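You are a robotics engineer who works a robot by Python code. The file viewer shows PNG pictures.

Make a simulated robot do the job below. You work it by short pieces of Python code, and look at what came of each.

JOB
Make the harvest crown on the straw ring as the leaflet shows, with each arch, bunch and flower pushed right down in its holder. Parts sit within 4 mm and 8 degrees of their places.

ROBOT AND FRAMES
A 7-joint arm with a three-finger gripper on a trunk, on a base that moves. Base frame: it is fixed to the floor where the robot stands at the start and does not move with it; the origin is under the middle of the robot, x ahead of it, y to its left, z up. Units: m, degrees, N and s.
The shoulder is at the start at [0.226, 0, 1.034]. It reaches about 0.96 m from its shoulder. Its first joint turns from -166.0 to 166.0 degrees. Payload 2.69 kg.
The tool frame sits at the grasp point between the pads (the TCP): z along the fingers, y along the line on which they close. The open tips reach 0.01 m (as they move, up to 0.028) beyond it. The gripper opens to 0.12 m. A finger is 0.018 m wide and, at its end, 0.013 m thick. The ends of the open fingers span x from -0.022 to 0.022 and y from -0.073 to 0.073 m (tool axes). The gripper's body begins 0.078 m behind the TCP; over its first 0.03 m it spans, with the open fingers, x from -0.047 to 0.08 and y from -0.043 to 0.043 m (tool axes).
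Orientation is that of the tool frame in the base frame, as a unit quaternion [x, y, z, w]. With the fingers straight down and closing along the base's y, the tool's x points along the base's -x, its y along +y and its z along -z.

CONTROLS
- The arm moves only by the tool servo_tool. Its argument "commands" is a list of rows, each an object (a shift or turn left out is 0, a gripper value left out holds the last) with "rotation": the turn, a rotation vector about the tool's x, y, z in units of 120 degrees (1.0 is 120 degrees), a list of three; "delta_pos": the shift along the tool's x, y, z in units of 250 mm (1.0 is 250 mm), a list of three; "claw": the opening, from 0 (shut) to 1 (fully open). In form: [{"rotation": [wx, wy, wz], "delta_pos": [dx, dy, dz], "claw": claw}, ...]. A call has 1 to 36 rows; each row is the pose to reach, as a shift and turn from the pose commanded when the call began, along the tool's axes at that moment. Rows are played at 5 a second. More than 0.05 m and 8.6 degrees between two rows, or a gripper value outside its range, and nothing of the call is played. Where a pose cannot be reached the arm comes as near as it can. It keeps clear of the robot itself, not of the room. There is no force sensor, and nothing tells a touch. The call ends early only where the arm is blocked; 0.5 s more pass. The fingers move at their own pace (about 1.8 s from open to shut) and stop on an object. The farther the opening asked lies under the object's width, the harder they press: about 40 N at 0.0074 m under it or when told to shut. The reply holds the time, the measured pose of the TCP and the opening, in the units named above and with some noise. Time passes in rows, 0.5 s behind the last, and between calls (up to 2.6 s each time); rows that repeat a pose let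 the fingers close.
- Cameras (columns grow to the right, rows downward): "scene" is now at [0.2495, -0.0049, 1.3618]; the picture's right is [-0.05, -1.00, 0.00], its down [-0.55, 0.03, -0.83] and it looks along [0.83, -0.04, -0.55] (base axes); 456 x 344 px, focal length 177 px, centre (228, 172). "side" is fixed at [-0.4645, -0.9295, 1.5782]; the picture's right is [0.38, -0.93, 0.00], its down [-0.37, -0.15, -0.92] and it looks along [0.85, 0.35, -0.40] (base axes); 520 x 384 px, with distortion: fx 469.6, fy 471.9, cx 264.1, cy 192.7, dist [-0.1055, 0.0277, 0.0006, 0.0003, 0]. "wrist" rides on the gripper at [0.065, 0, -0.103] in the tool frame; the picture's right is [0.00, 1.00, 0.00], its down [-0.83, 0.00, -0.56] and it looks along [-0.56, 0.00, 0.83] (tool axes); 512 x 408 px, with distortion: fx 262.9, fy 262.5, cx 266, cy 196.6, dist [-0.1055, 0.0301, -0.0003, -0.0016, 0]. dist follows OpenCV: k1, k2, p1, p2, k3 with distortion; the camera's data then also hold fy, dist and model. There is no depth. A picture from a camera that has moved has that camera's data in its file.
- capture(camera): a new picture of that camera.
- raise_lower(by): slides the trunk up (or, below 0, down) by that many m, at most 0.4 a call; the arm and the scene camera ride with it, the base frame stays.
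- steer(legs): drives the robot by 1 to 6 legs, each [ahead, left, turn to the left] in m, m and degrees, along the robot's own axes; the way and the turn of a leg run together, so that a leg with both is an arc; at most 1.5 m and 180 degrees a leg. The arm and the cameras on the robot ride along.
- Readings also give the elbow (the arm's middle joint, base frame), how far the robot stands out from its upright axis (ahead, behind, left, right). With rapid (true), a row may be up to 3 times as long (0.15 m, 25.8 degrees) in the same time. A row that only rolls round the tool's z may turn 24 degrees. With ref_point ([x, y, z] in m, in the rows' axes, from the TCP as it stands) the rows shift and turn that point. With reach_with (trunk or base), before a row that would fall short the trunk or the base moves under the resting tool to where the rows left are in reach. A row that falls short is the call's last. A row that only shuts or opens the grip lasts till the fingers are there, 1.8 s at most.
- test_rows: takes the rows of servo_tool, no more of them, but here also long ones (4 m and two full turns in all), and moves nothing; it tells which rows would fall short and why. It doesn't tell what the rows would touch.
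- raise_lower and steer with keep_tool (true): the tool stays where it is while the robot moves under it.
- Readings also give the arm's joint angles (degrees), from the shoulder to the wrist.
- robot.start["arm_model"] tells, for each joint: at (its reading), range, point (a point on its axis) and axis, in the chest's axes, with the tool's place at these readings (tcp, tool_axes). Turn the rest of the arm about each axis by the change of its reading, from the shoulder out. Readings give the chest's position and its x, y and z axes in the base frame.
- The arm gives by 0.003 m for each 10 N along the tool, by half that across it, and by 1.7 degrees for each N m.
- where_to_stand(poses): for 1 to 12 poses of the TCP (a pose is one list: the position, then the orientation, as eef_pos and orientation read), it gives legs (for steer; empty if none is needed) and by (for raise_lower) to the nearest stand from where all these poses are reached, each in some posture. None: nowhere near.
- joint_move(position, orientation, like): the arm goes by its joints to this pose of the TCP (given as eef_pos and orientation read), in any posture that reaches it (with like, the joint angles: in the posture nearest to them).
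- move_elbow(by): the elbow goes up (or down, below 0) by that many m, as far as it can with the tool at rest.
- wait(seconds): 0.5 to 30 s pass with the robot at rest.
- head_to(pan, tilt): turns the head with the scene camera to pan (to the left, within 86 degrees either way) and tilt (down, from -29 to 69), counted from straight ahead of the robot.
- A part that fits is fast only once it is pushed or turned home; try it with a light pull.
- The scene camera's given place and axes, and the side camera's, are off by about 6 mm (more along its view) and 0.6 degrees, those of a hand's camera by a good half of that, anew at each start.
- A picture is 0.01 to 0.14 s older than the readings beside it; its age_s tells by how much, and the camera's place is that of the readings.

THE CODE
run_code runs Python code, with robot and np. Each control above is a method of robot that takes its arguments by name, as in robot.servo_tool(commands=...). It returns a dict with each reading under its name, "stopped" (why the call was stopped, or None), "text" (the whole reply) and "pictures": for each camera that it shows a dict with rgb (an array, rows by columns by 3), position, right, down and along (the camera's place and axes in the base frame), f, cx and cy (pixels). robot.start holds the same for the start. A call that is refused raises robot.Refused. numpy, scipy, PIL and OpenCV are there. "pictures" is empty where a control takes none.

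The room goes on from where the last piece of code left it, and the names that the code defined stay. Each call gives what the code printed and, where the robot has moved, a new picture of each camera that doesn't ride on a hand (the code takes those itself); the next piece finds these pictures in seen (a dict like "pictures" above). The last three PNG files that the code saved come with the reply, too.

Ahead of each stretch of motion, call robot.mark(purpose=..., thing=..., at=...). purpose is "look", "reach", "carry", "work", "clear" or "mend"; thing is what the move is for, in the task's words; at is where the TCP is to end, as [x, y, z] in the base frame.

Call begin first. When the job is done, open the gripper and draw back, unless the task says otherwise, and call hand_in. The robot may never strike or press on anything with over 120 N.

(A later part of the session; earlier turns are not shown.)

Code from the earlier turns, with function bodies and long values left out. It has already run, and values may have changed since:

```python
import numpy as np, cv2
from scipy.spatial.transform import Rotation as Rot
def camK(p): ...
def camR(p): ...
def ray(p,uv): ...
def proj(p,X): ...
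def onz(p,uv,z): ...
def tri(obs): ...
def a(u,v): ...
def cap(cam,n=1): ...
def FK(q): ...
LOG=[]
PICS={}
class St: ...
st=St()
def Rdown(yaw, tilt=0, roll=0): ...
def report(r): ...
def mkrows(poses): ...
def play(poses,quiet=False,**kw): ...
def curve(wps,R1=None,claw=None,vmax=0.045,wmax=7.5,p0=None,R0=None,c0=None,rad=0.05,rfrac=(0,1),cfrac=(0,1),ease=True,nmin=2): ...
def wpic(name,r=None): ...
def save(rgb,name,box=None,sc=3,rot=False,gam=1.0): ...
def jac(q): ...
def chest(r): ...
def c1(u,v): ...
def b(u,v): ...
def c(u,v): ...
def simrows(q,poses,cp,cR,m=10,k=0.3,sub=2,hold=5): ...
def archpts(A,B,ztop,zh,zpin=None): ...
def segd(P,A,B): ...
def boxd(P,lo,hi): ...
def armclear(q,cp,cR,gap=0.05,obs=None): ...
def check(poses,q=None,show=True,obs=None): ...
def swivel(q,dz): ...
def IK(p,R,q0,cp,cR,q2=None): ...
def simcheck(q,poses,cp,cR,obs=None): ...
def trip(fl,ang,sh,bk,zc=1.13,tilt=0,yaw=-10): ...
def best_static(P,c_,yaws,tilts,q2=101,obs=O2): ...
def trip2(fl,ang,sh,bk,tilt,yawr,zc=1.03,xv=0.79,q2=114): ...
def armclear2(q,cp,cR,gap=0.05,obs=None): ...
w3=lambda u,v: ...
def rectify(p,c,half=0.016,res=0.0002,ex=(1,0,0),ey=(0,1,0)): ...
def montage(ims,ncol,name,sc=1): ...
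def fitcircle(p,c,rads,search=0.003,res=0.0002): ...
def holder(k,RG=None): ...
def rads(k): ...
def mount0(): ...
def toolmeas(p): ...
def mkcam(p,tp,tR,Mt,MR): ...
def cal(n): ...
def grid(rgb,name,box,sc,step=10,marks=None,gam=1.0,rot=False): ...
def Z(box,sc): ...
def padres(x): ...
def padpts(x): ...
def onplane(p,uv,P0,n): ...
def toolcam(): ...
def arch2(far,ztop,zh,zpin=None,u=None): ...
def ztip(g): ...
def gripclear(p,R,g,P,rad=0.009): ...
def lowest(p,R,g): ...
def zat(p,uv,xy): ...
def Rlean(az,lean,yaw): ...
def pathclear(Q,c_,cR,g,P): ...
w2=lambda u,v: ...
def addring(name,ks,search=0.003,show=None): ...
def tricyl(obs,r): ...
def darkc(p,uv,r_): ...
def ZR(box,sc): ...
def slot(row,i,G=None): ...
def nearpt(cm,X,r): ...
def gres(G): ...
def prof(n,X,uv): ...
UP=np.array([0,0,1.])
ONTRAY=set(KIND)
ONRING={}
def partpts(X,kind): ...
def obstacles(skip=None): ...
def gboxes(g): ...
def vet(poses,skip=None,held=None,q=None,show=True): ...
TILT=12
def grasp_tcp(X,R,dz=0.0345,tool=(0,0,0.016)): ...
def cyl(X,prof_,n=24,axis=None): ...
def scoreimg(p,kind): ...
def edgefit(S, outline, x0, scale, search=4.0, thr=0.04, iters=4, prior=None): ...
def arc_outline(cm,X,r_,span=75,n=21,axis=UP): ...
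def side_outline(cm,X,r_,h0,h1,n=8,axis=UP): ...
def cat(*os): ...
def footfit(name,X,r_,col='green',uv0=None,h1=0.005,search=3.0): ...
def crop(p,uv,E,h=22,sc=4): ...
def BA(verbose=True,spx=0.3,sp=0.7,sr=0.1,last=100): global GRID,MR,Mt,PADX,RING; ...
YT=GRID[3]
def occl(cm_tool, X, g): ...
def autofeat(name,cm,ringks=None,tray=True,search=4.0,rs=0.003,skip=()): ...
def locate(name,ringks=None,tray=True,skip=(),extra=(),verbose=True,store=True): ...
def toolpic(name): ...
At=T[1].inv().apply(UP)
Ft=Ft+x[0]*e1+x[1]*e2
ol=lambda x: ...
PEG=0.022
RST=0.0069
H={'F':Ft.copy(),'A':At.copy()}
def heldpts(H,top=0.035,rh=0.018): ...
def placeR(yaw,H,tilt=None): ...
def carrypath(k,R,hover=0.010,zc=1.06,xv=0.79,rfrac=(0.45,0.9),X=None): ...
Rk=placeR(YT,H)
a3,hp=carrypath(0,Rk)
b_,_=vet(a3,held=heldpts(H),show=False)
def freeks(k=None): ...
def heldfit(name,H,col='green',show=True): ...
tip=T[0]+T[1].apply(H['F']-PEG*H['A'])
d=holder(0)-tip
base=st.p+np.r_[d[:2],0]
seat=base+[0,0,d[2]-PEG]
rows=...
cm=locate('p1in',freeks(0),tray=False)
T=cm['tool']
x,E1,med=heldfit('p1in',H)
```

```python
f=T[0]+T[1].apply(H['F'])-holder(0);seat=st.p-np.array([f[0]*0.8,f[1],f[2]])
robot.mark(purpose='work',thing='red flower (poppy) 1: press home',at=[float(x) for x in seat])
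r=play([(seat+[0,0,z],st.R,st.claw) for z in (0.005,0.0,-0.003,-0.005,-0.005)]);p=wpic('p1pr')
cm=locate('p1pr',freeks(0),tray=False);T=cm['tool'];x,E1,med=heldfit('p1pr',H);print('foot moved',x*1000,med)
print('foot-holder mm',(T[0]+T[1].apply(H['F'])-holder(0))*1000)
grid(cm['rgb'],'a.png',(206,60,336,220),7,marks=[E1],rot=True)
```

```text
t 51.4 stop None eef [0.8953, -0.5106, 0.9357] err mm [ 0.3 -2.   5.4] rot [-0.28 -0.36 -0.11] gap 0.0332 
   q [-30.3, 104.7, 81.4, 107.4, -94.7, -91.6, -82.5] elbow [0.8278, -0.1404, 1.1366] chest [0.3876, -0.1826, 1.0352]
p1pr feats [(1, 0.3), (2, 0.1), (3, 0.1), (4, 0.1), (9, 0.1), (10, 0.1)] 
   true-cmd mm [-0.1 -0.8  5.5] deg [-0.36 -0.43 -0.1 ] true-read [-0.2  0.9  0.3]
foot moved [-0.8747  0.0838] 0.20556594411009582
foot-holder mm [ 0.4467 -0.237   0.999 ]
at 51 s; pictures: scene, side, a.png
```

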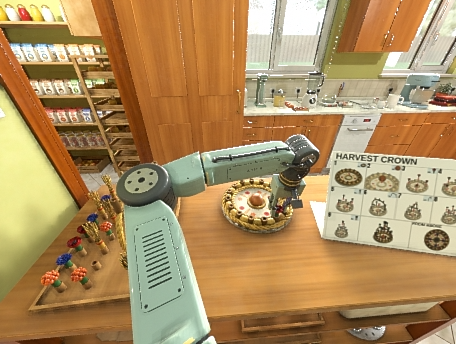

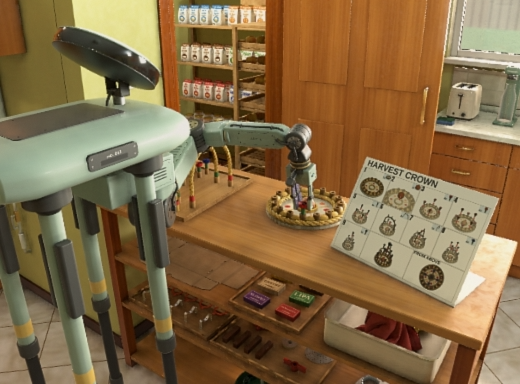

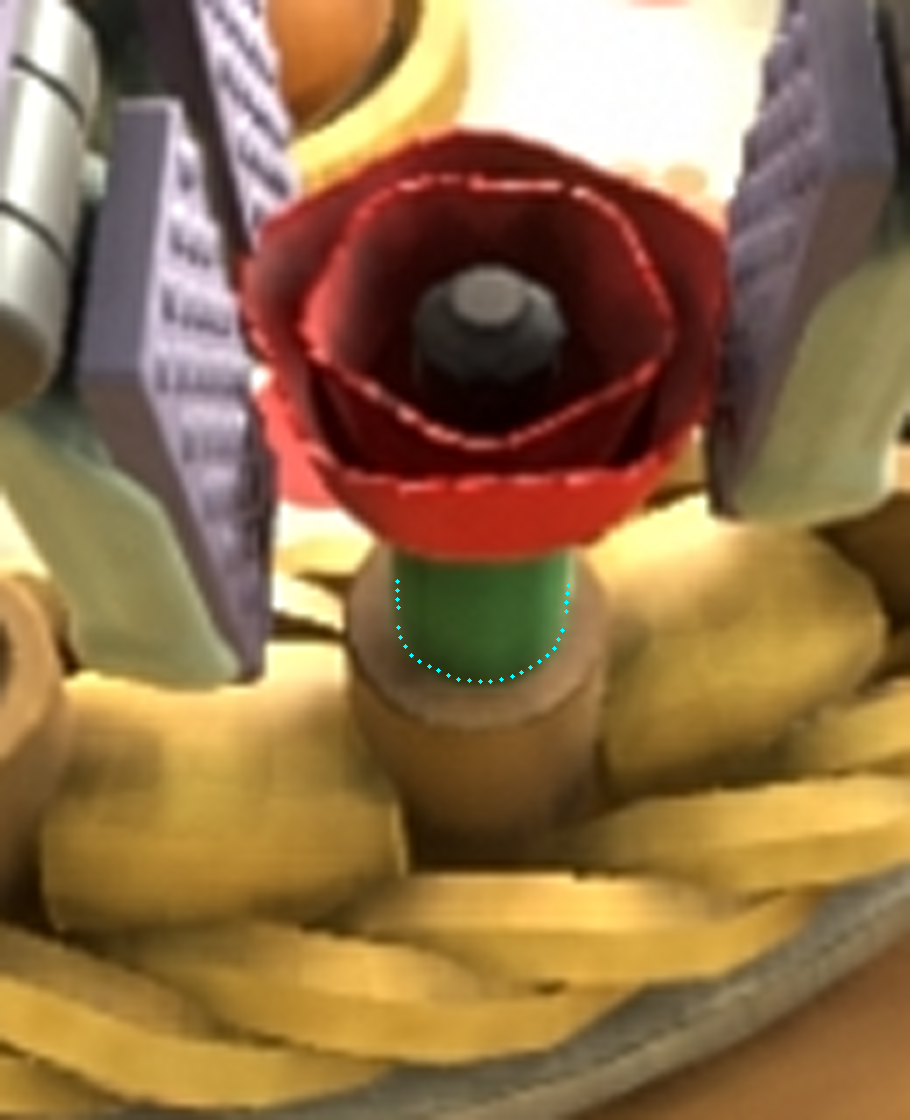

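```python
Tp=T;neutral=st.p+[0,0,0.006]
robot.mark(purpose='work',thing='red flower (poppy) 1: light pull',at=[float(x) for x in neutral+[0,0,0.0025]])
r=play([(neutral,st.R,st.claw),(neutral+[0,0,0.0025],st.R,st.claw),(neutral+[0,0,0.0025],st.R,st.claw)]);p=wpic('p1pu')
cm=locate('p1pu',freeks(0),tray=False);T=cm['tool'];x,E1,med=heldfit('p1pu',H);print('foot moved',x*1000,med)
print('foot-holder mm',(T[0]+T[1].apply(H['F'])-holder(0))*1000)
montage([grid(PICS[n]['rgb'],None,(206,60,336,220),6,rot=True) for n in('p1pr','p1pu')],2,'a.png')
```

```text
t 52.1 stop None eef [0.8952, -0.509, 0.9382] err mm [ 0.2 -0.4 -0.6] rot [-0.14  0.1   0.02] gap 0.0332 
   q [-30.3, 104.8, 81.0, 107.0, -95.3, -92.1, -82.2] elbow [0.8278, -0.1404, 1.1366] chest [0.389, -0.1844, 1.0355]
p1pu feats [(1, 0.3), (2, 0.0), (3, 0.2), (4, 0.2), (9, 0.1), (10, 0.2)] 
   true-cmd mm [ 0.3 -0.3 -1.2] deg [-0.16  0.11 -0.03] true-read [ 0.2  0.8 -0.2]
foot moved [-0.7876  0.1006] 0.22615910480795856
foot-holder mm [0.3201 0.398  2.7454]
at 52 s; pictures: scene, side, a.png
```

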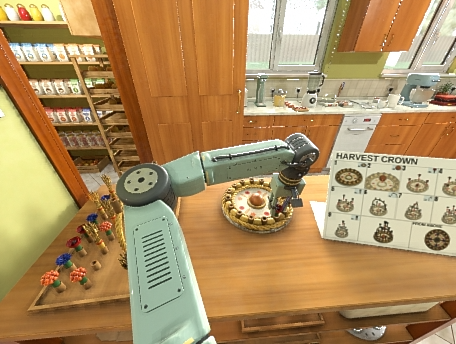

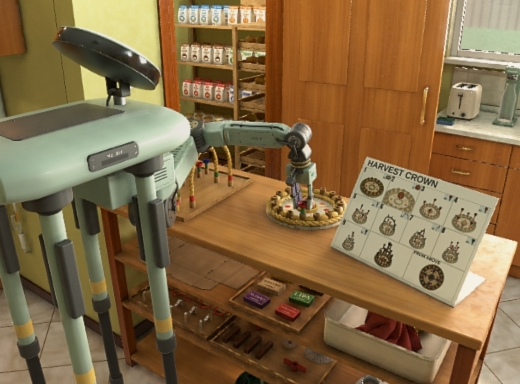

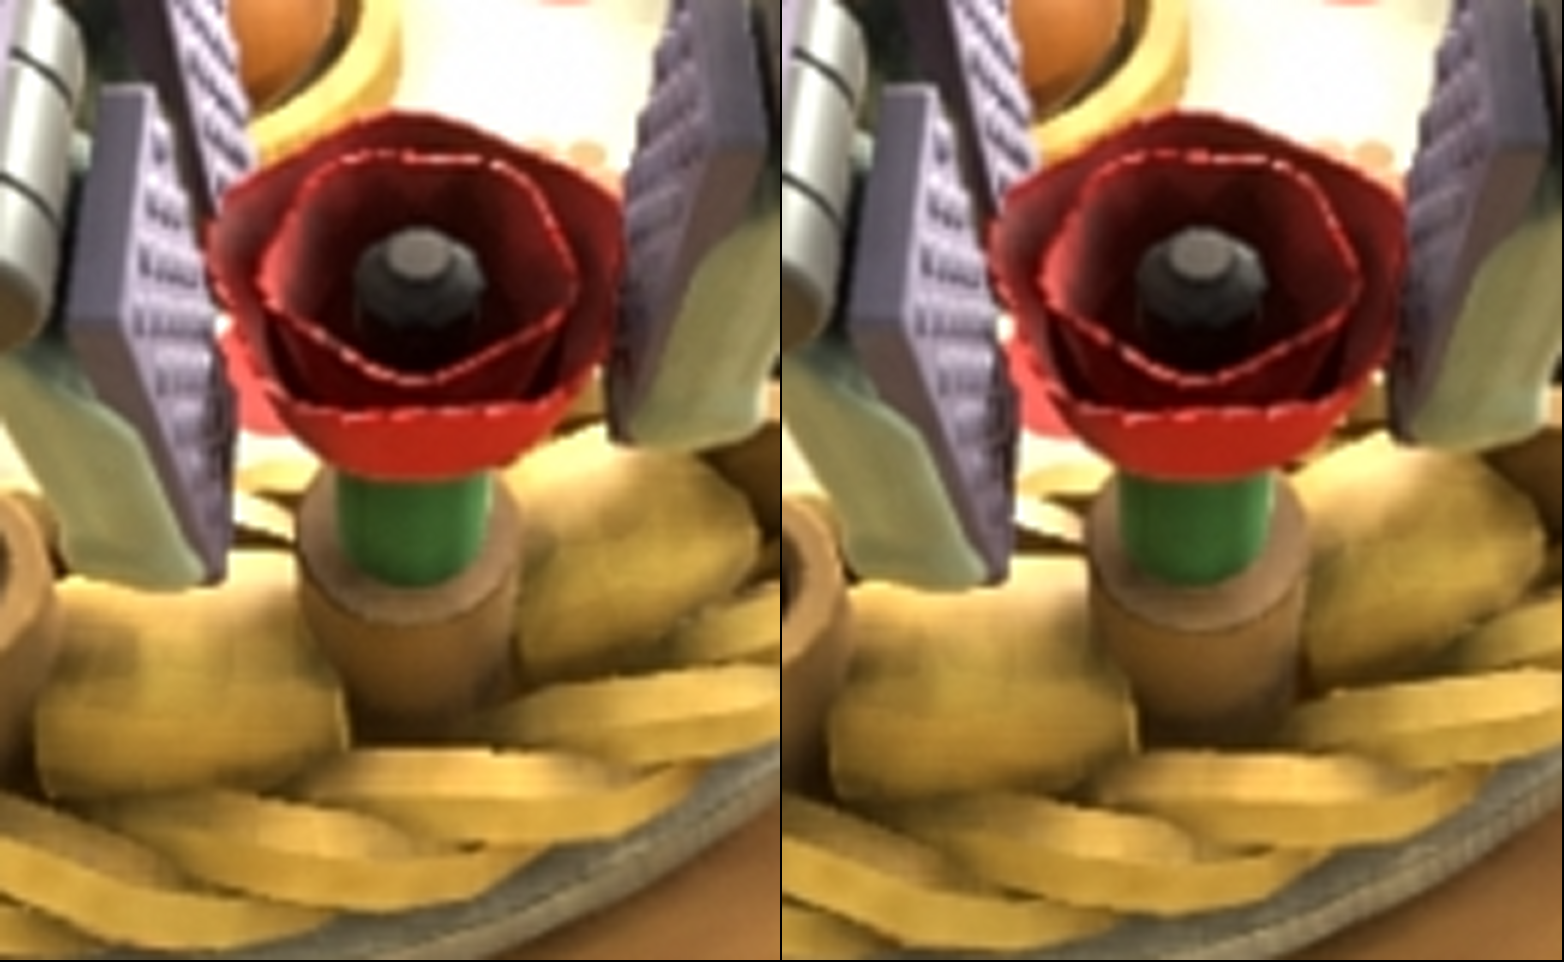

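```python
r=play([(st.p+[0,0,0.0025],st.R,st.claw)]*2);p=wpic('p1pu2')
cm=locate('p1pu2',freeks(0),tray=False);T=cm['tool'];x,E1,med=heldfit('p1pu2',H);print('foot moved',x*1000,med)
print('foot-holder mm',(T[0]+T[1].apply(H['F'])-holder(0))*1000)
montage([grid(PICS[n]['rgb'],None,(206,60,336,220),6,rot=True) for n in('p1pu','p1pu2')],2,'a.png')
```

```text
t 52.6 stop None eef [0.8952, -0.5092, 0.9401] err mm [ 0.2 -0.6 -1.2] rot [-0.14  0.1   0.02] gap 0.0332 
   q [-30.2, 104.9, 80.8, 106.7, -95.6, -92.4, -82.1] elbow [0.8271, -0.1415, 1.1333] chest [0.3889, -0.1843, 1.0357]
p1pu2 feats [(1, 0.2), (2, 0.1), (3, 0.3), (4, 0.0), (9, 0.2), (10, 0.2)] 
   true-cmd mm [ 0.3 -0.3 -0.7] deg [-0.1   0.07 -0.01] true-read [0.5 0.7 0.2]
foot moved [-1.1639 -0.0546] 0.17271254017389498
foot-holder mm [0.3959 0.4743 5.7873]
at 53 s; pictures: scene, side, a.png
```

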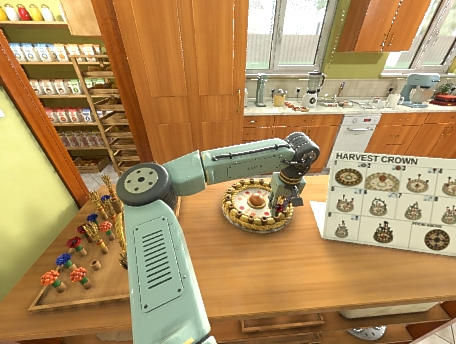

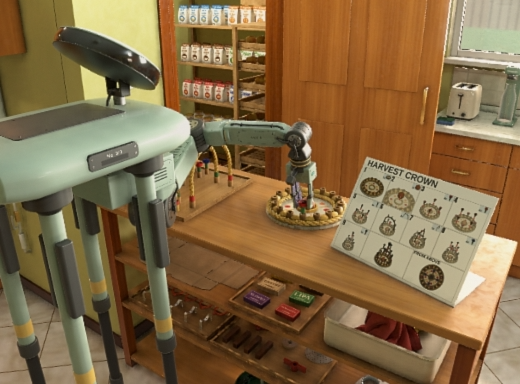

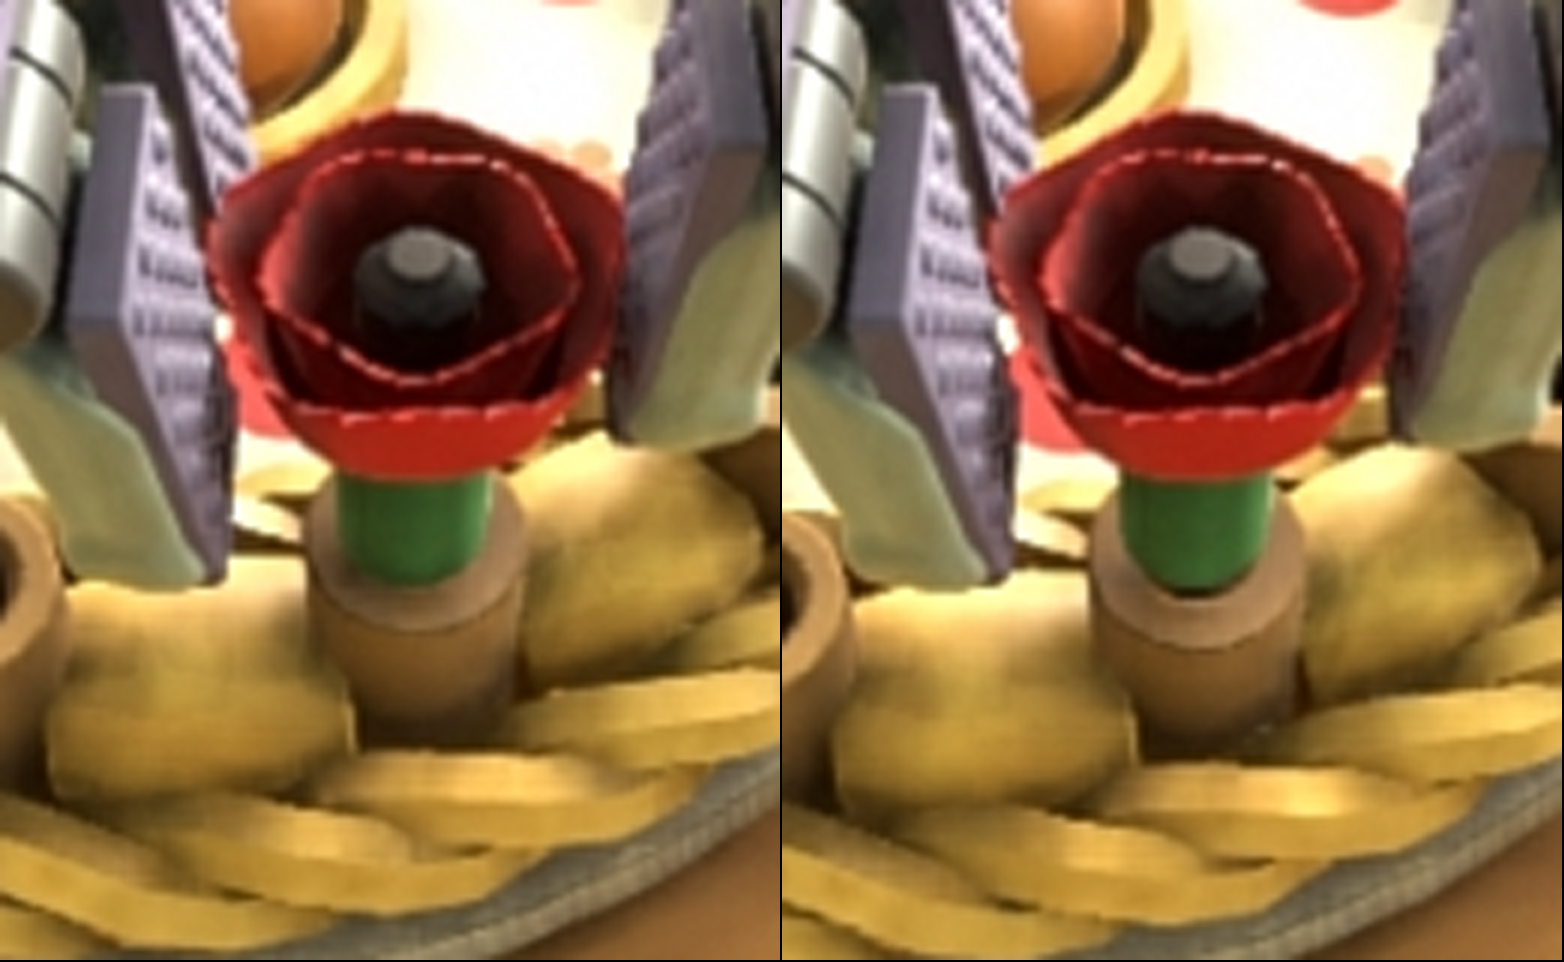

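```python
robot.mark(purpose='work',thing='red flower (poppy) 1: lift clear and press home again',at=[float(x) for x in seat])
b0=st.p.copy()
r=play([(b0+[0,0,z],st.R,st.claw) for z in (0.008,0.018,0.024)]);p=wpic('p1h2')
cm=locate('p1h2',freeks(0),tray=False);T=cm['tool'];x,E1,med=heldfit('p1h2',H);print('foot moved',x*1000,med)
tip=T[0]+T[1].apply(H['F']-PEG*H['A']);print('tip-holder mm (unpivoted)',(tip-holder(0))*1000)
montage([grid(PICS[n]['rgb'],None,(226,70,306,190),9,rot=True,marks=[proj(toolpic(n),cyl(H['F']-PEG*H['A'],[(0.0035,0)],12,H['A']))]) for n in('p1hov','p1h2')],2,'a.png')
```

```text
t 53.5 stop None eef [0.8945, -0.5098, 0.9657] err mm [-0.5 -1.2  0.4] rot [-0.14  0.1   0.02] gap 0.0332 
   q [-30.1, 107.1, 79.0, 105.3, -98.0, -93.7, -81.2] elbow [0.823, -0.1449, 1.1497] chest [0.3888, -0.1843, 1.0351]
p1h2 feats [(1, 0.3), (2, 0.2), (3, 0.2), (4, 0.1), (9, 0.2), (10, 0.1)] 
   true-cmd mm [-0.6 -0.1 -0.6] deg [-0.12  0.11  0.  ] true-read [-0.2  0.9 -0.3]
foot moved [-0.1808 -0.0768] 0.22683519660547152
tip-holder mm (unpivoted) [-0.5414  0.5927  7.9192]
at 54 s; pictures: scene, side, a.png
```

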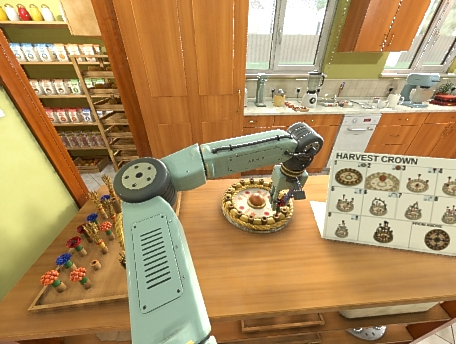

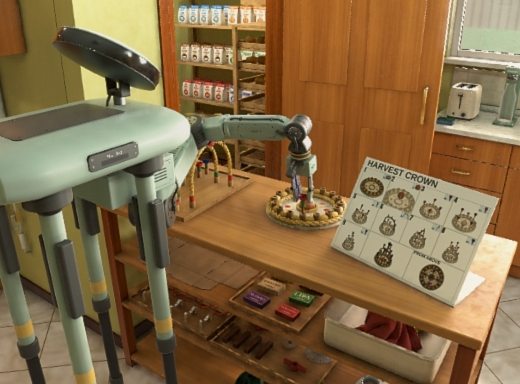

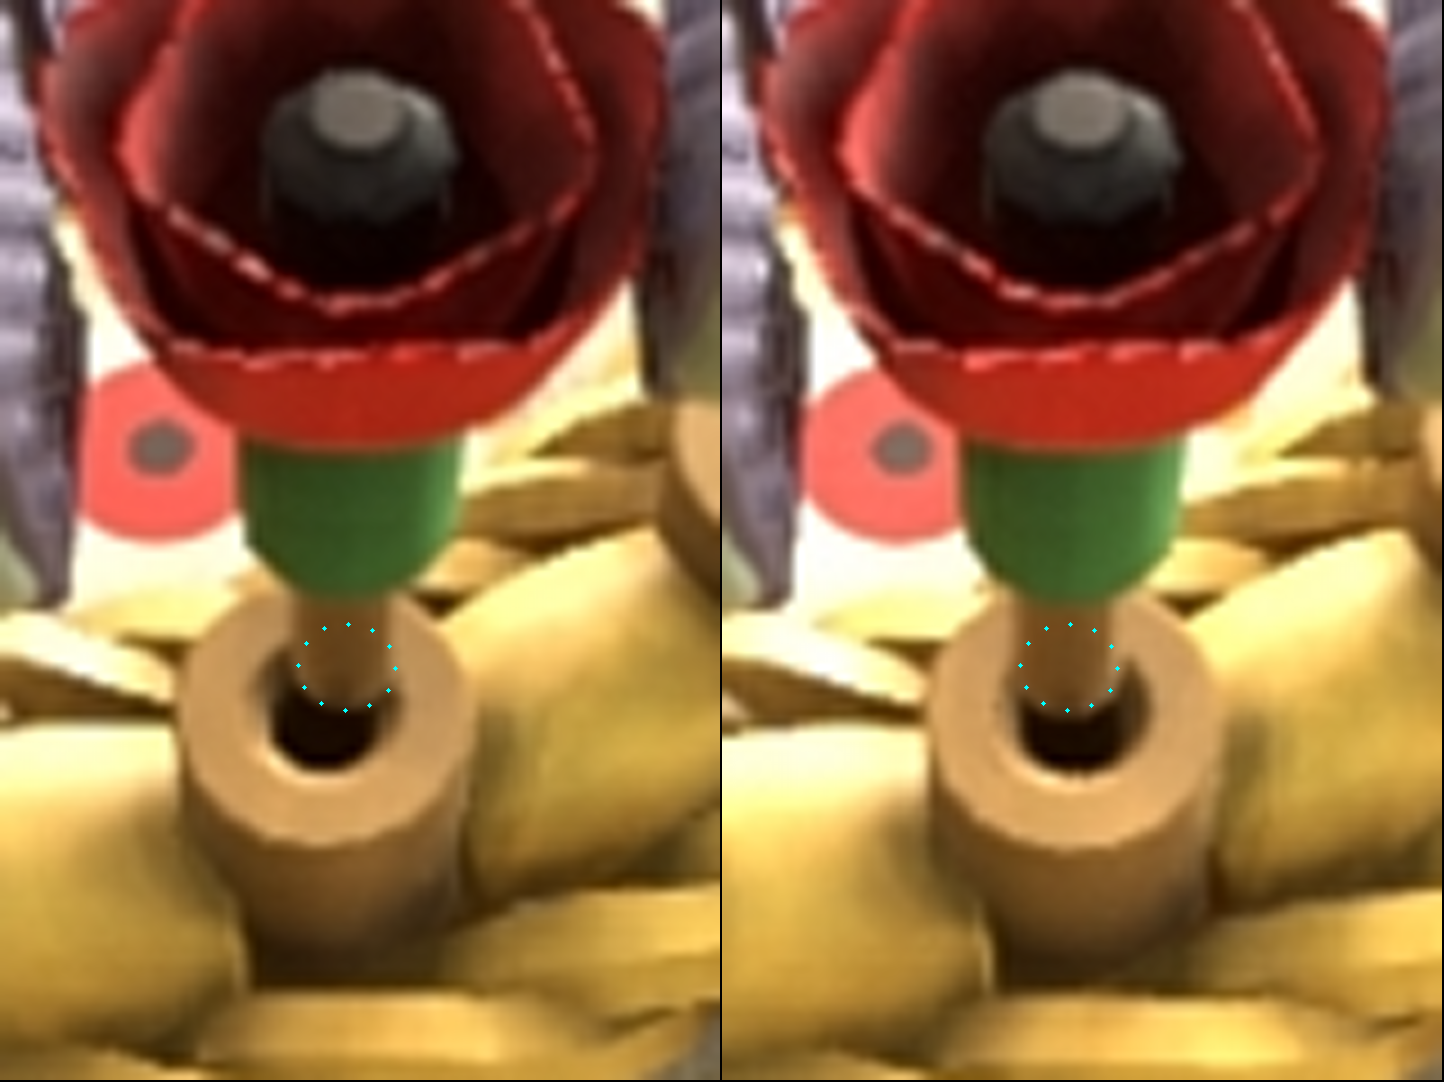

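```python
f=T[0]+T[1].apply(H['F'])-holder(0);seat=st.p+np.array([-0.0010,-0.0004,-(f[2]-0.001)])
def state(name,k,H,show=False):
    cm=locate(name,freeks(k),tray=False,verbose=False);T=cm['tool'];x,E1,med=heldfit(name,H);f=T[0]+T[1].apply(H['F'])-holder(k)
    print(name,'n',len(cm['F']),'true-cmd',((T[0]-PICS[name]['cmd'][0])*1000).round(1),'foot-holder',(f*1000).round(2),'foot moved',(x*1000).round(2));return f,x,T
r=play([(seat+[0,0,z],st.R,st.claw) for z in (0.025,0.018,0.010,0.003,-0.003,-0.007,-0.009,-0.009,-0.009)]);wpic('p1pr2');state('p1pr2',0,H)
r=play([(seat+[0,0,z],st.R,st.claw) for z in (-0.004,-0.0005)],quiet=True);wpic('p1n');state('p1n',0,H)
montage([grid(PICS[n]['rgb'],None,(226,70,306,190),6,rot=True) for n in('p1pr','p1pr2','p1n')],3,'a.png')
```

```text
t 55.4 stop None eef [0.8937, -0.5085, 0.9357] err mm [-0.3  0.5  8.3] rot [-0.31 -0.58  0.01] gap 0.0332 
   q [-30.3, 104.6, 81.3, 107.5, -94.6, -91.8, -82.7] elbow [0.8265, -0.143, 1.1307] chest [0.3887, -0.1824, 1.0352]
p1pr2 n 6 true-cmd [0.3 0.4 8.3] foot-holder [-0.05  0.57  0.9 ] foot moved [-0.4   0.08]
p1n n 6 true-cmd [ 0.5  0.4 -0.2] foot-holder [-0.21  0.74  0.86] foot moved [-0.4   0.09]
at 56 s; pictures: scene, side, a.png
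```

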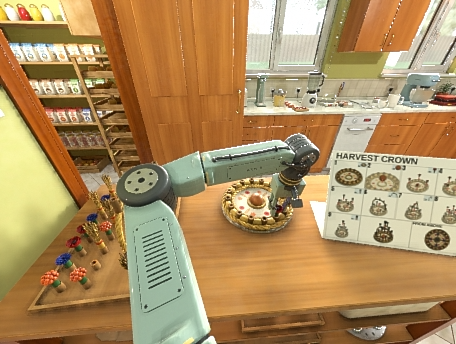

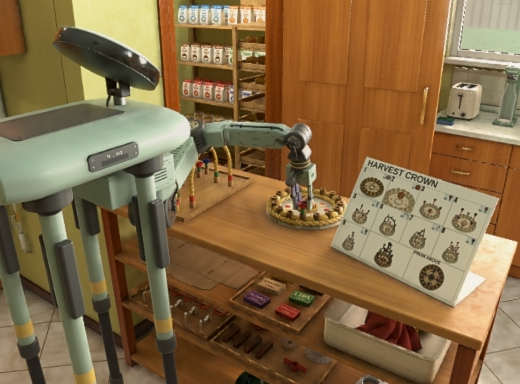

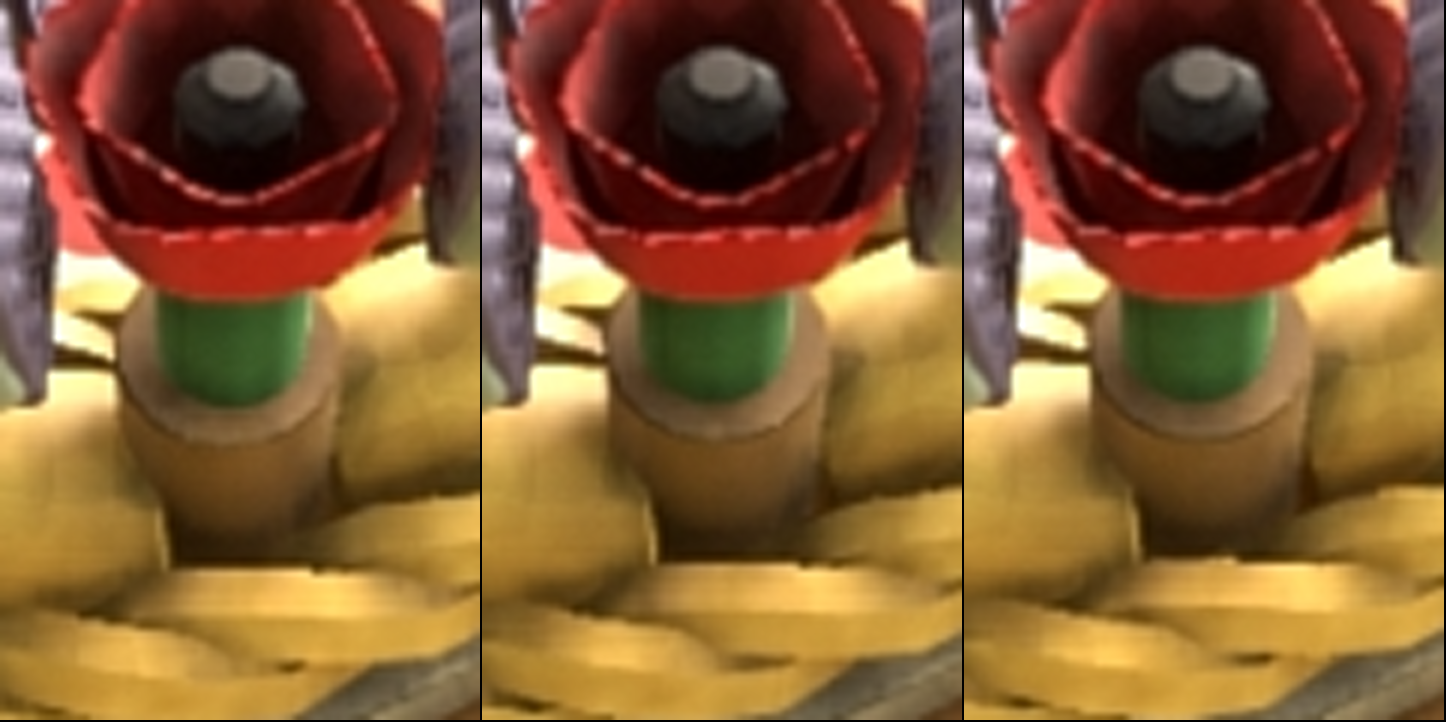

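```python
robot.mark(purpose='work',thing='red flower (poppy) 1: light pull',at=[float(x) for x in seat+[0,0,0.001]])
r=play([(seat+[0,0,0.001],st.R,st.claw)]*2);wpic('p1q1');state('p1q1',0,H)
montage([grid(PICS[n]['rgb'],None,(226,70,306,190),8,rot=True) for n in('p1n','p1q1')],3,'a.png')
```

```text
t 56.8 stop None eef [0.8949, -0.5092, 0.9378] err mm [ 0.9 -0.2  0.4] rot [-0.    0.21 -0.08] gap 0.0332 
   q [-30.2, 104.6, 80.9, 106.9, -95.3, -92.4, -82.3] elbow [0.8278, -0.1393, 1.134] chest [0.3871, -0.1832, 1.0357]
p1q1 n 6 true-cmd [0.8 0.  0.1] foot-holder [-0.15  0.45  2.7 ] foot moved [-0.42  0.06]
at 57 s; pictures: scene, side, a.png
```

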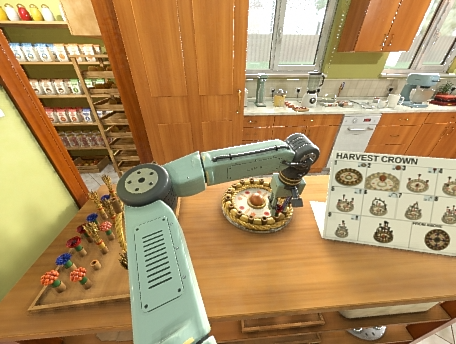

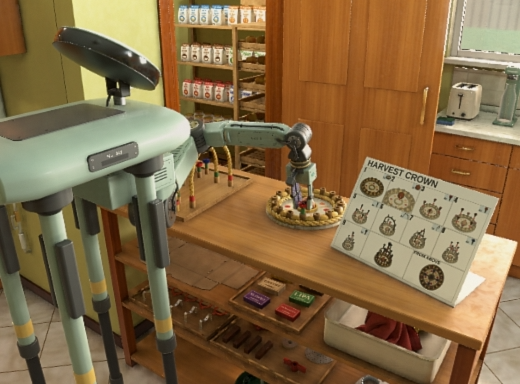

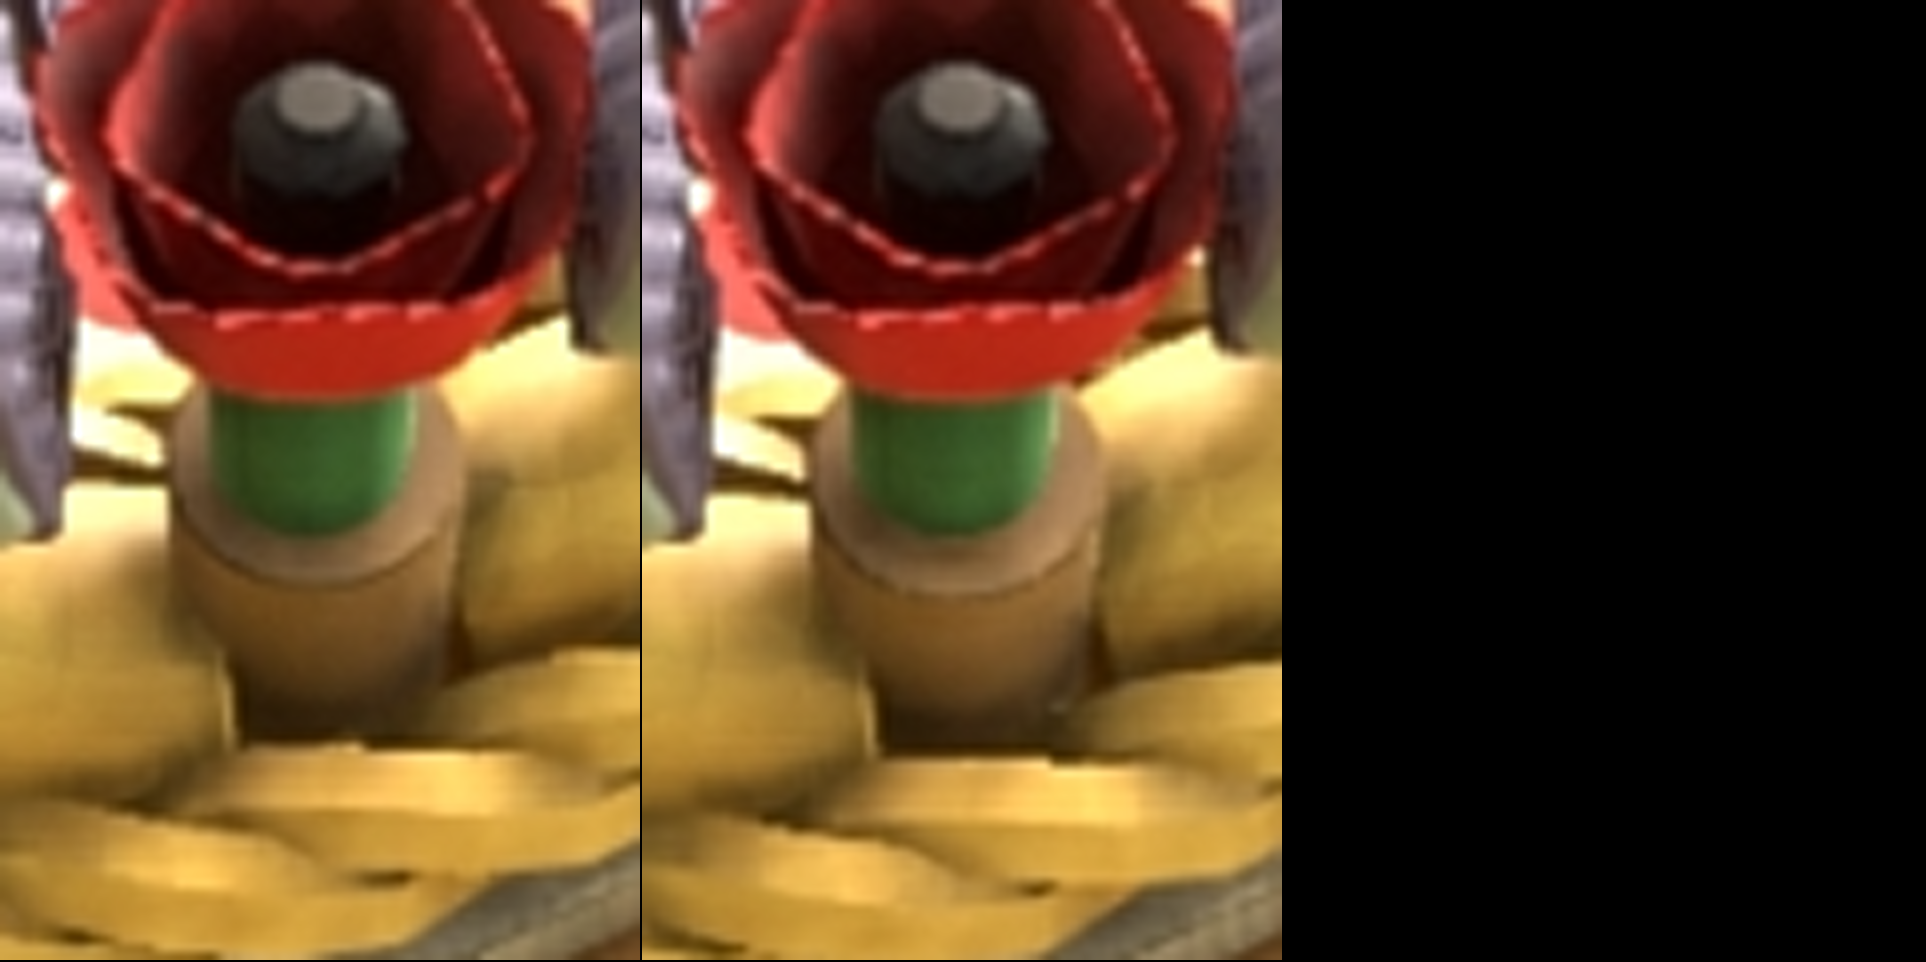

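```python
for L in LOG[-9:]: print(L[0].round(4),L[3]['eef_pos'],L[3]['orientation'],L[3]['chest position'],L[3]['joint angles'])
def reg(n0,n1,box):
    a_,b_=[cv2.cvtColor(np.asarray(PICS[n]['rgb']).astype(np.uint8),cv2.COLOR_RGB2GRAY).astype(np.float32) for n in(n0,n1)]
    m=np.zeros(a_.shape,np.uint8);m[box[1]:box[3],box[0]:box[2]]=255
    t=a_[box[1]:box[3],box[0]:box[2]];W=np.float32([[1,0,box[0]],[0,1,box[1]]])
    cc,W=cv2.findTransformECC(t,b_,W,cv2.MOTION_TRANSLATION,(3,100,1e-6),None,3);return (W[:,2]-box[:2]).round(2)
for n0,n1 in [('p1pr2','p1n'),('p1n','p1q1'),('p1pr','p1pu')]:
    print(n0,n1,'pistil',reg(n0,n1,(254,160,280,188)),'stem',reg(n0,n1,(254,122,282,140)),'holder front',reg(n0,n1,(246,88,290,119)),'far ring',reg(n0,n1,(220,258,300,290)),'left holders',reg(n0,n1,(385,100,450,220)),'cupboard',reg(n0,n1,(195,285,320,328)))
    print('   rot',np.degrees((cal(n1)['tool'][1]*cal(n0)['tool'][1].inv()).as_rotvec()).round(2))
```

```text
[ 0.8948 -0.5095  0.9668] [0.894, -0.5105, 0.9652] [0.08, 0.992, -0.011, 0.101] [0.3887, -0.1833, 1.0357] [-29.7, 106.7, 78.6, 105.2, -97.7, -94.3, -81.6]
[ 0.8964 -0.5084  0.9461] [0.8976, -0.5094, 0.9459] [0.079, 0.992, -0.013, 0.1] [0.3872, -0.1845, 1.036] [-30.3, 105.6, 80.6, 106.2, -96.2, -92.3, -81.7]
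[ 0.895  -0.5086  0.9303] [0.8953, -0.5106, 0.9357] [0.08, 0.991, -0.012, 0.104] [0.3876, -0.1826, 1.0352] [-30.3, 104.7, 81.4, 107.4, -94.7, -91.6, -82.5]
[ 0.895  -0.5086  0.9388] [0.8952, -0.509, 0.9382] [0.079, 0.992, -0.011, 0.1] [0.389, -0.1844, 1.0355] [-30.3, 104.8, 81.0, 107.0, -95.3, -92.1, -82.2]
[ 0.895  -0.5086  0.9413] [0.8952, -0.5092, 0.9401] [0.079, 0.992, -0.011, 0.1] [0.3889, -0.1843, 1.0357] [-30.2, 104.9, 80.8, 106.7, -95.6, -92.4, -82.1]
[ 0.895  -0.5086  0.9653] [0.8945, -0.5098, 0.9657] [0.079, 0.992, -0.011, 0.1] [0.3888, -0.1843, 1.0351] [-30.1, 107.1, 79.0, 105.3, -98.0, -93.7, -81.2]
[ 0.894  -0.509   0.9274] [0.8937, -0.5085, 0.9357] [0.079, 0.991, -0.012, 0.106] [0.3887, -0.1824, 1.0352] [-30.3, 104.6, 81.3, 107.5, -94.6, -91.8, -82.7]
[ 0.894  -0.509   0.9359] [0.8939, -0.5086, 0.9359] [0.08, 0.992, -0.011, 0.102] [0.3871, -0.1832, 1.0354] [-30.3, 104.6, 81.0, 107.2, -95.1, -92.2, -82.4]
[ 0.894  -0.509   0.9374] [0.8949, -0.5092, 0.9378] [0.08, 0.992, -0.01, 0.099] [0.3871, -0.1832, 1.0357] [-30.2, 104.6, 80.9, 106.9, -95.3, -92.4, -82.3]
p1pr2 p1n pistil [-0.02  0.  ] stem [-0.02  0.  ] holder front [-0.22  0.53] far ring [-0.09  1.63] left holders [-0.35  0.31] cupboard [-0.04  1.76]
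   rot [ 0.22  0.49 -0.04]
p1n p1q1 pistil [-0.01  0.03] stem [-0.14 -0.25] holder front [ 0.32 -1.49] far ring [-0.02 -0.89] left holders [-0.63 -1.45] cupboard [-0.03 -0.68]
   rot [0.03 0.23 0.06]
p1pr p1pu pistil [-0.13  0.06] stem [-0.18 -0.  ] holder front [-1.19 -0.83] far ring [-0.89  0.36] left holders [-2.05 -0.82] cupboard [-0.75  0.51]
   rot [0.19 0.54 0.07]
at 57 s; pictures: none, as the robot has not moved
```

```python
robot.mark(purpose='work',thing='red flower (poppy) 1: press home',at=[float(x) for x in seat])
seat=seat+[0,-0.0003,0]
r=play([(seat+[0,0,z],st.R,st.claw) for z in (-0.003,-0.008,-0.012,-0.015,-0.015,-0.015,-0.015)]);wpic('p1pr3');state('p1pr3',0,H)
robot.mark(purpose='work',thing='red flower (poppy) 1: light pull',at=[float(x) for x in seat+[0,0,0.001]])
r=play([(seat+[0,0,z],st.R,st.claw) for z in (-0.008,-0.003,-0.001,0.0)],quiet=True);wpic('p1n3');state('p1n3',0,H)
r=play([(seat+[0,0,z],st.R,st.claw) for z in (0.0007,)],quiet=True);wpic('p1q3');state('p1q3',0,H)
montage([grid(PICS[n]['rgb'],None,(226,70,306,190),6,rot=True) for n in('p1pr3','p1n3','p1q3')],3,'a.png')
for n0,n1 in [('p1pr3','p1n3'),('p1n3','p1q3')]: print(n0,n1,'pistil',reg(n0,n1,(254,160,280,188)),'holder front',reg(n0,n1,(246,88,290,119)))
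```

```text
t 58.3 stop None eef [0.8943, -0.5088, 0.9329] err mm [ 0.3  0.5 11.5] rot [-0.33 -0.7   0.13] gap 0.0332 
   q [-30.3, 104.6, 81.8, 107.7, -94.3, -91.2, -82.9] elbow [0.8251, -0.1404, 1.1307] chest [0.3868, -0.1831, 1.0369]
p1pr3 n 6 true-cmd [ 0.7  0.3 11.7] foot-holder [ 0.45  0.18 -1.69] foot moved [0.75 0.33]
p1n3 n 6 true-cmd [ 0.7  0.  -1.2] foot-holder [-0.12  0.13  0.35] foot moved [0.64 0.31]
p1q3 n 6 true-cmd [ 1.   0.2 -0.9] foot-holder [0.12 0.34 1.39] foot moved [0.69 0.27]
p1pr3 p1n3 pistil [0.02 0.08] holder front [ 0.05 -0.49]
p1n3 p1q3 pistil [0.02 0.12] holder front [-0.24 -1.05]
at 60 s; pictures: scene, side, a.png
```

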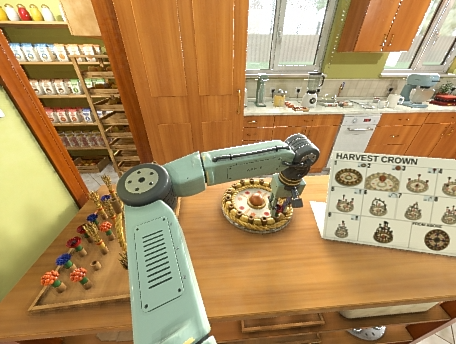

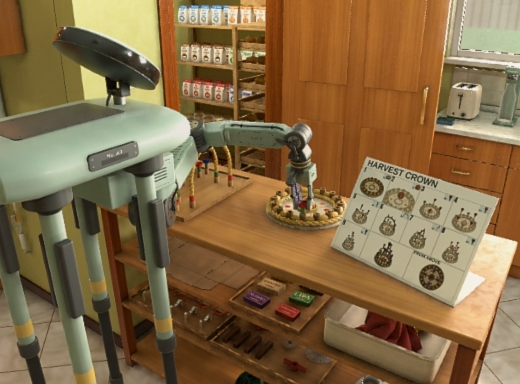

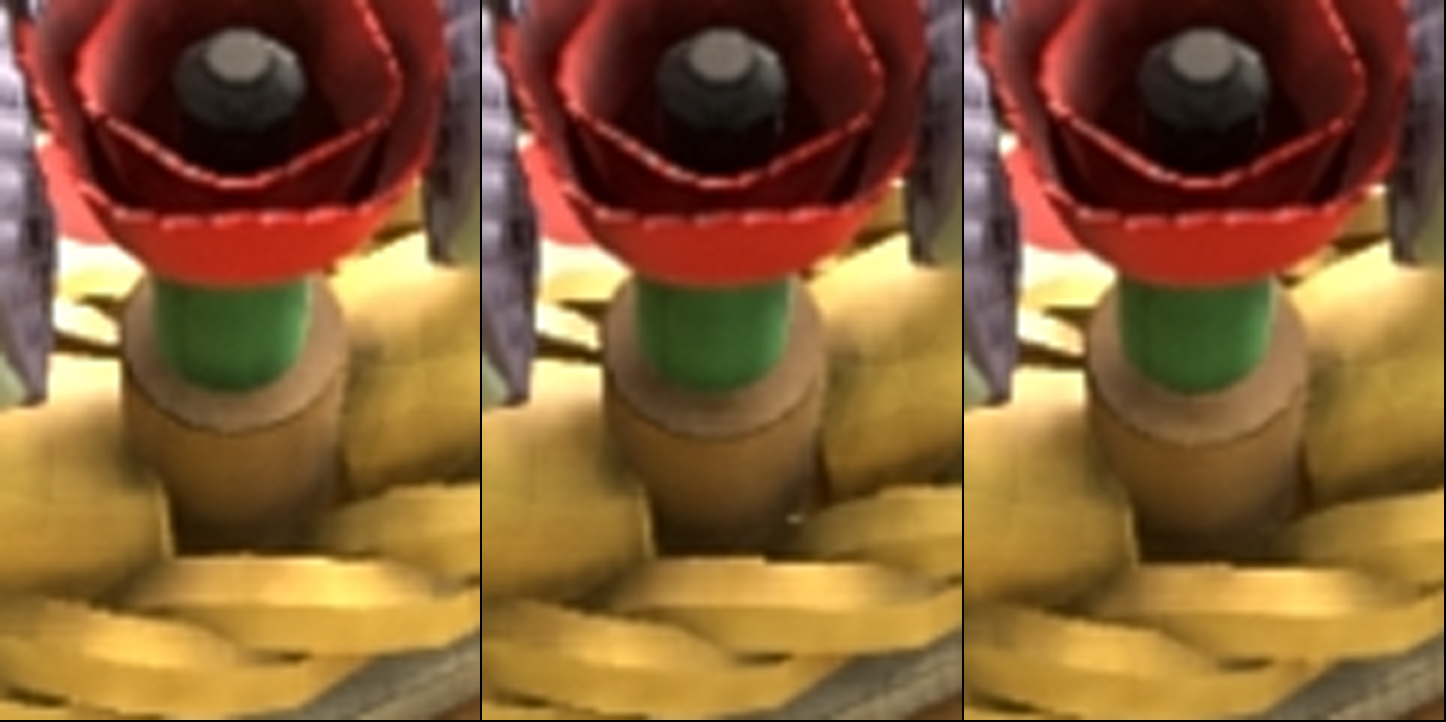

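```python
robot.mark(purpose='work',thing='red flower (poppy) 1: lift clear and press home again',at=[float(x) for x in seat])
seat3=seat+[-0.0003,0,-0.0033]
r=play([(seat3+[0,0,z],st.R,st.claw) for z in (0.012,0.022,0.029,0.029,0.024,0.016,0.008,0.002,-0.003,-0.006,-0.006)],quiet=True);wpic('p1pr4');state('p1pr4',0,H)
robot.mark(purpose='work',thing='red flower (poppy) 1: light pull',at=[float(x) for x in seat3+[0,0,0.001]])
r=play([(seat3+[0,0,z],st.R,st.claw) for z in (-0.003,-0.0012,-0.0012)],quiet=True);wpic('p1s0');state('p1s0',0,H)
print('vs pressed',reg('p1pr4','p1s0',(246,88,290,119)),reg('p1pr4','p1s0',(254,160,280,188)),reg('p1pr4','p1s0',(195,285,320,328)))
for i in range(1,10):
    r=play([(seat3+[0,0,-0.0012+0.0003*i],st.R,st.claw)],quiet=True);n='p1s%d'%i;wpic(n)
    d=reg('p1s0',n,(246,88,290,119));print(round(-1.2+0.3*i,1),'holder',d,'pistil',reg('p1s0',n,(254,160,280,188)),'cupboard',reg('p1s0',n,(195,285,320,328)),r['eef_pos'])
    if d[1]<-0.7: break
```

```text
p1pr4 n 6 true-cmd [ 0.9 -0.4  6.1] foot-holder [ 0.08 -0.48 -1.6 ] foot moved [0.87 0.3 ]
p1s0 n 6 true-cmd [ 0.9 -0.5  1.6] foot-holder [-0.1  -0.49 -1.38] foot moved [0.86 0.18]
vs pressed [-0.02  0.08] [-0.   0.1] [0.01 0.67]
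-0.9 holder [-0.02  0.14] pistil [0.01 0.11] cupboard [-0.02  0.12] [0.8946, -0.5105, 0.9338]
-0.6 holder [-0.08  0.15] pistil [0.03 0.11] cupboard [-0.02  0.44] [0.8946, -0.5105, 0.9338]
-0.3 holder [-0.14  0.2 ] pistil [0.   0.07] cupboard [-0.07  0.46] [0.8946, -0.5105, 0.9338]
0.0 holder [-0.12  0.25] pistil [0.01 0.1 ] cupboard [-0.06  0.49] [0.8945, -0.5105, 0.9338]
0.3 holder [-0.17  0.51] pistil [0.02 0.12] cupboard [-0.09  0.92] [0.8945, -0.5105, 0.9338]
0.6 holder [-0.04 -0.19] pistil [0.01 0.07] cupboard [-0.09  0.19] [0.8945, -0.509, 0.9339]
0.9 holder [-0.14 -0.36] pistil [0.01 0.09] cupboard [-0.12  0.08] [0.8945, -0.509, 0.9339]
1.2 holder [-0.08 -0.4 ] pistil [0.01 0.11] cupboard [-0.13  0.03] [0.8946, -0.5091, 0.934]
1.5 holder [-0.08 -0.36] pistil [0.02 0.1 ] cupboard [-0.13  0.06] [0.8945, -0.509, 0.9339]
at 66 s; pictures: scene, side
```

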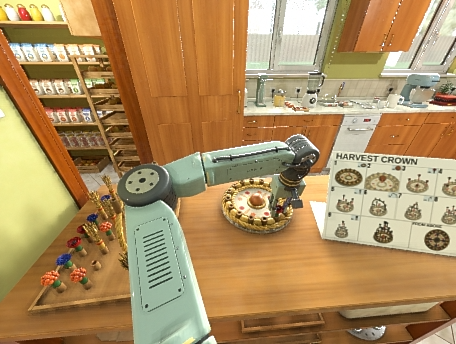

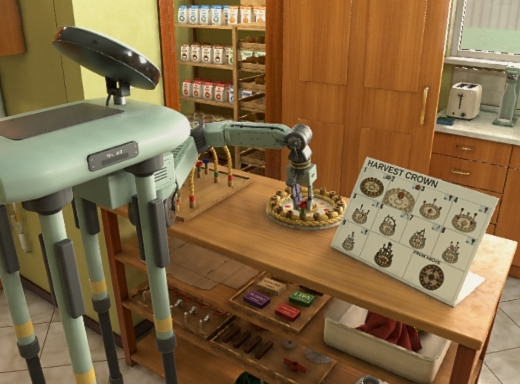

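```python
for z in (2.0,2.5,3.0,3.5):
    r=play([(seat3+[0,0,z/1000],st.R,st.claw)],quiet=True);n='p1t%d'%(z*10);wpic(n)
    d=reg('p1s0',n,(246,88,290,119));print(z,'holder',d,'pistil',reg('p1s0',n,(254,160,280,188)),'cupboard',reg('p1s0',n,(195,285,320,328)),r['eef_pos']);state(n,0,H)
    if d[1]<-1.2: break
```

```text
2.0 holder [-1.45 -1.44] pistil [-0.02  0.06] cupboard [-0.67 -0.72] [0.8944, -0.509, 0.9348]
p1t20 n 6 true-cmd [1.3 0.5 0.2] foot-holder [0.13 0.49 0.45] foot moved [0.76 0.3 ]
at 67 s; pictures: scene, side
```

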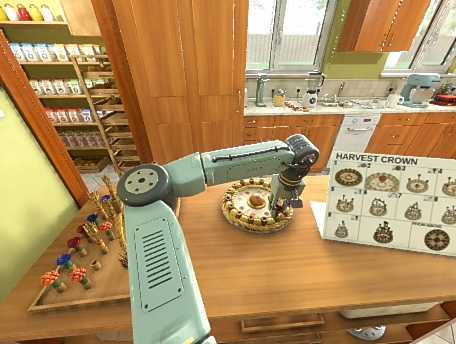

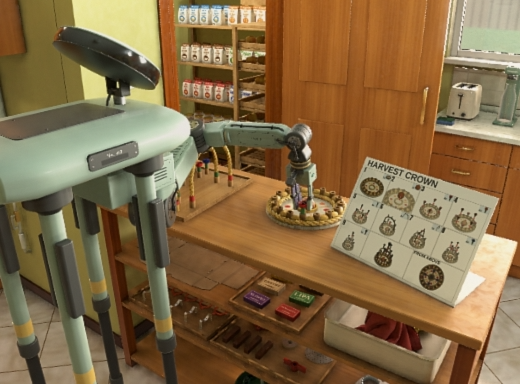

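```python
robot.mark(purpose='work',thing='red flower (poppy) 1: lift clear and press home again',at=[float(x) for x in seat3])
r=play([(seat3+[0,0,z],st.R,st.claw) for z in (0.012,0.022,0.029,0.029,0.024,0.016,0.008,0.002,-0.003,-0.006,-0.006,-0.002)],quiet=True);wpic('p1pr5');state('p1pr5',0,H)
robot.mark(purpose='clear',thing='red flower (poppy) 1',at=[float(x) for x in seat3+[0,0,0.06]])
r=play([(st.p,st.R,0.40)]);wpic('p1rel');state('p1rel',0,H)
ONRING[0]='poppy'
montage([grid(PICS[n]['rgb'],None,(206,60,336,220),6,rot=True) for n in('p1pr5','p1rel')],2,'a.png')
for L in LOG: print(L[0].round(3),L[3]['joint angles']) if False else None
```

```text
p1pr5 n 6 true-cmd [ 0.9 -0.3  2.2] foot-holder [ 0.   -0.31 -1.56] foot moved [0.86 0.28]
t 70.1 stop None eef [0.8943, -0.5095, 0.9319] err mm [ 0.6 -0.2  0.8] rot [-0.13  0.22  0.02] gap 0.0481 
   q [-30.0, 104.1, 81.5, 107.2, -94.7, -92.0, -82.5] elbow [0.8262, -0.1404, 1.1303] chest [0.3879, -0.1844, 1.0347]
p1rel n 6 true-cmd [ 1.  -0.5 -0.8] foot-holder [-0.4  -0.33 -4.49] foot moved [2.86 0.38]
at 70 s; pictures: scene, side, a.png
```

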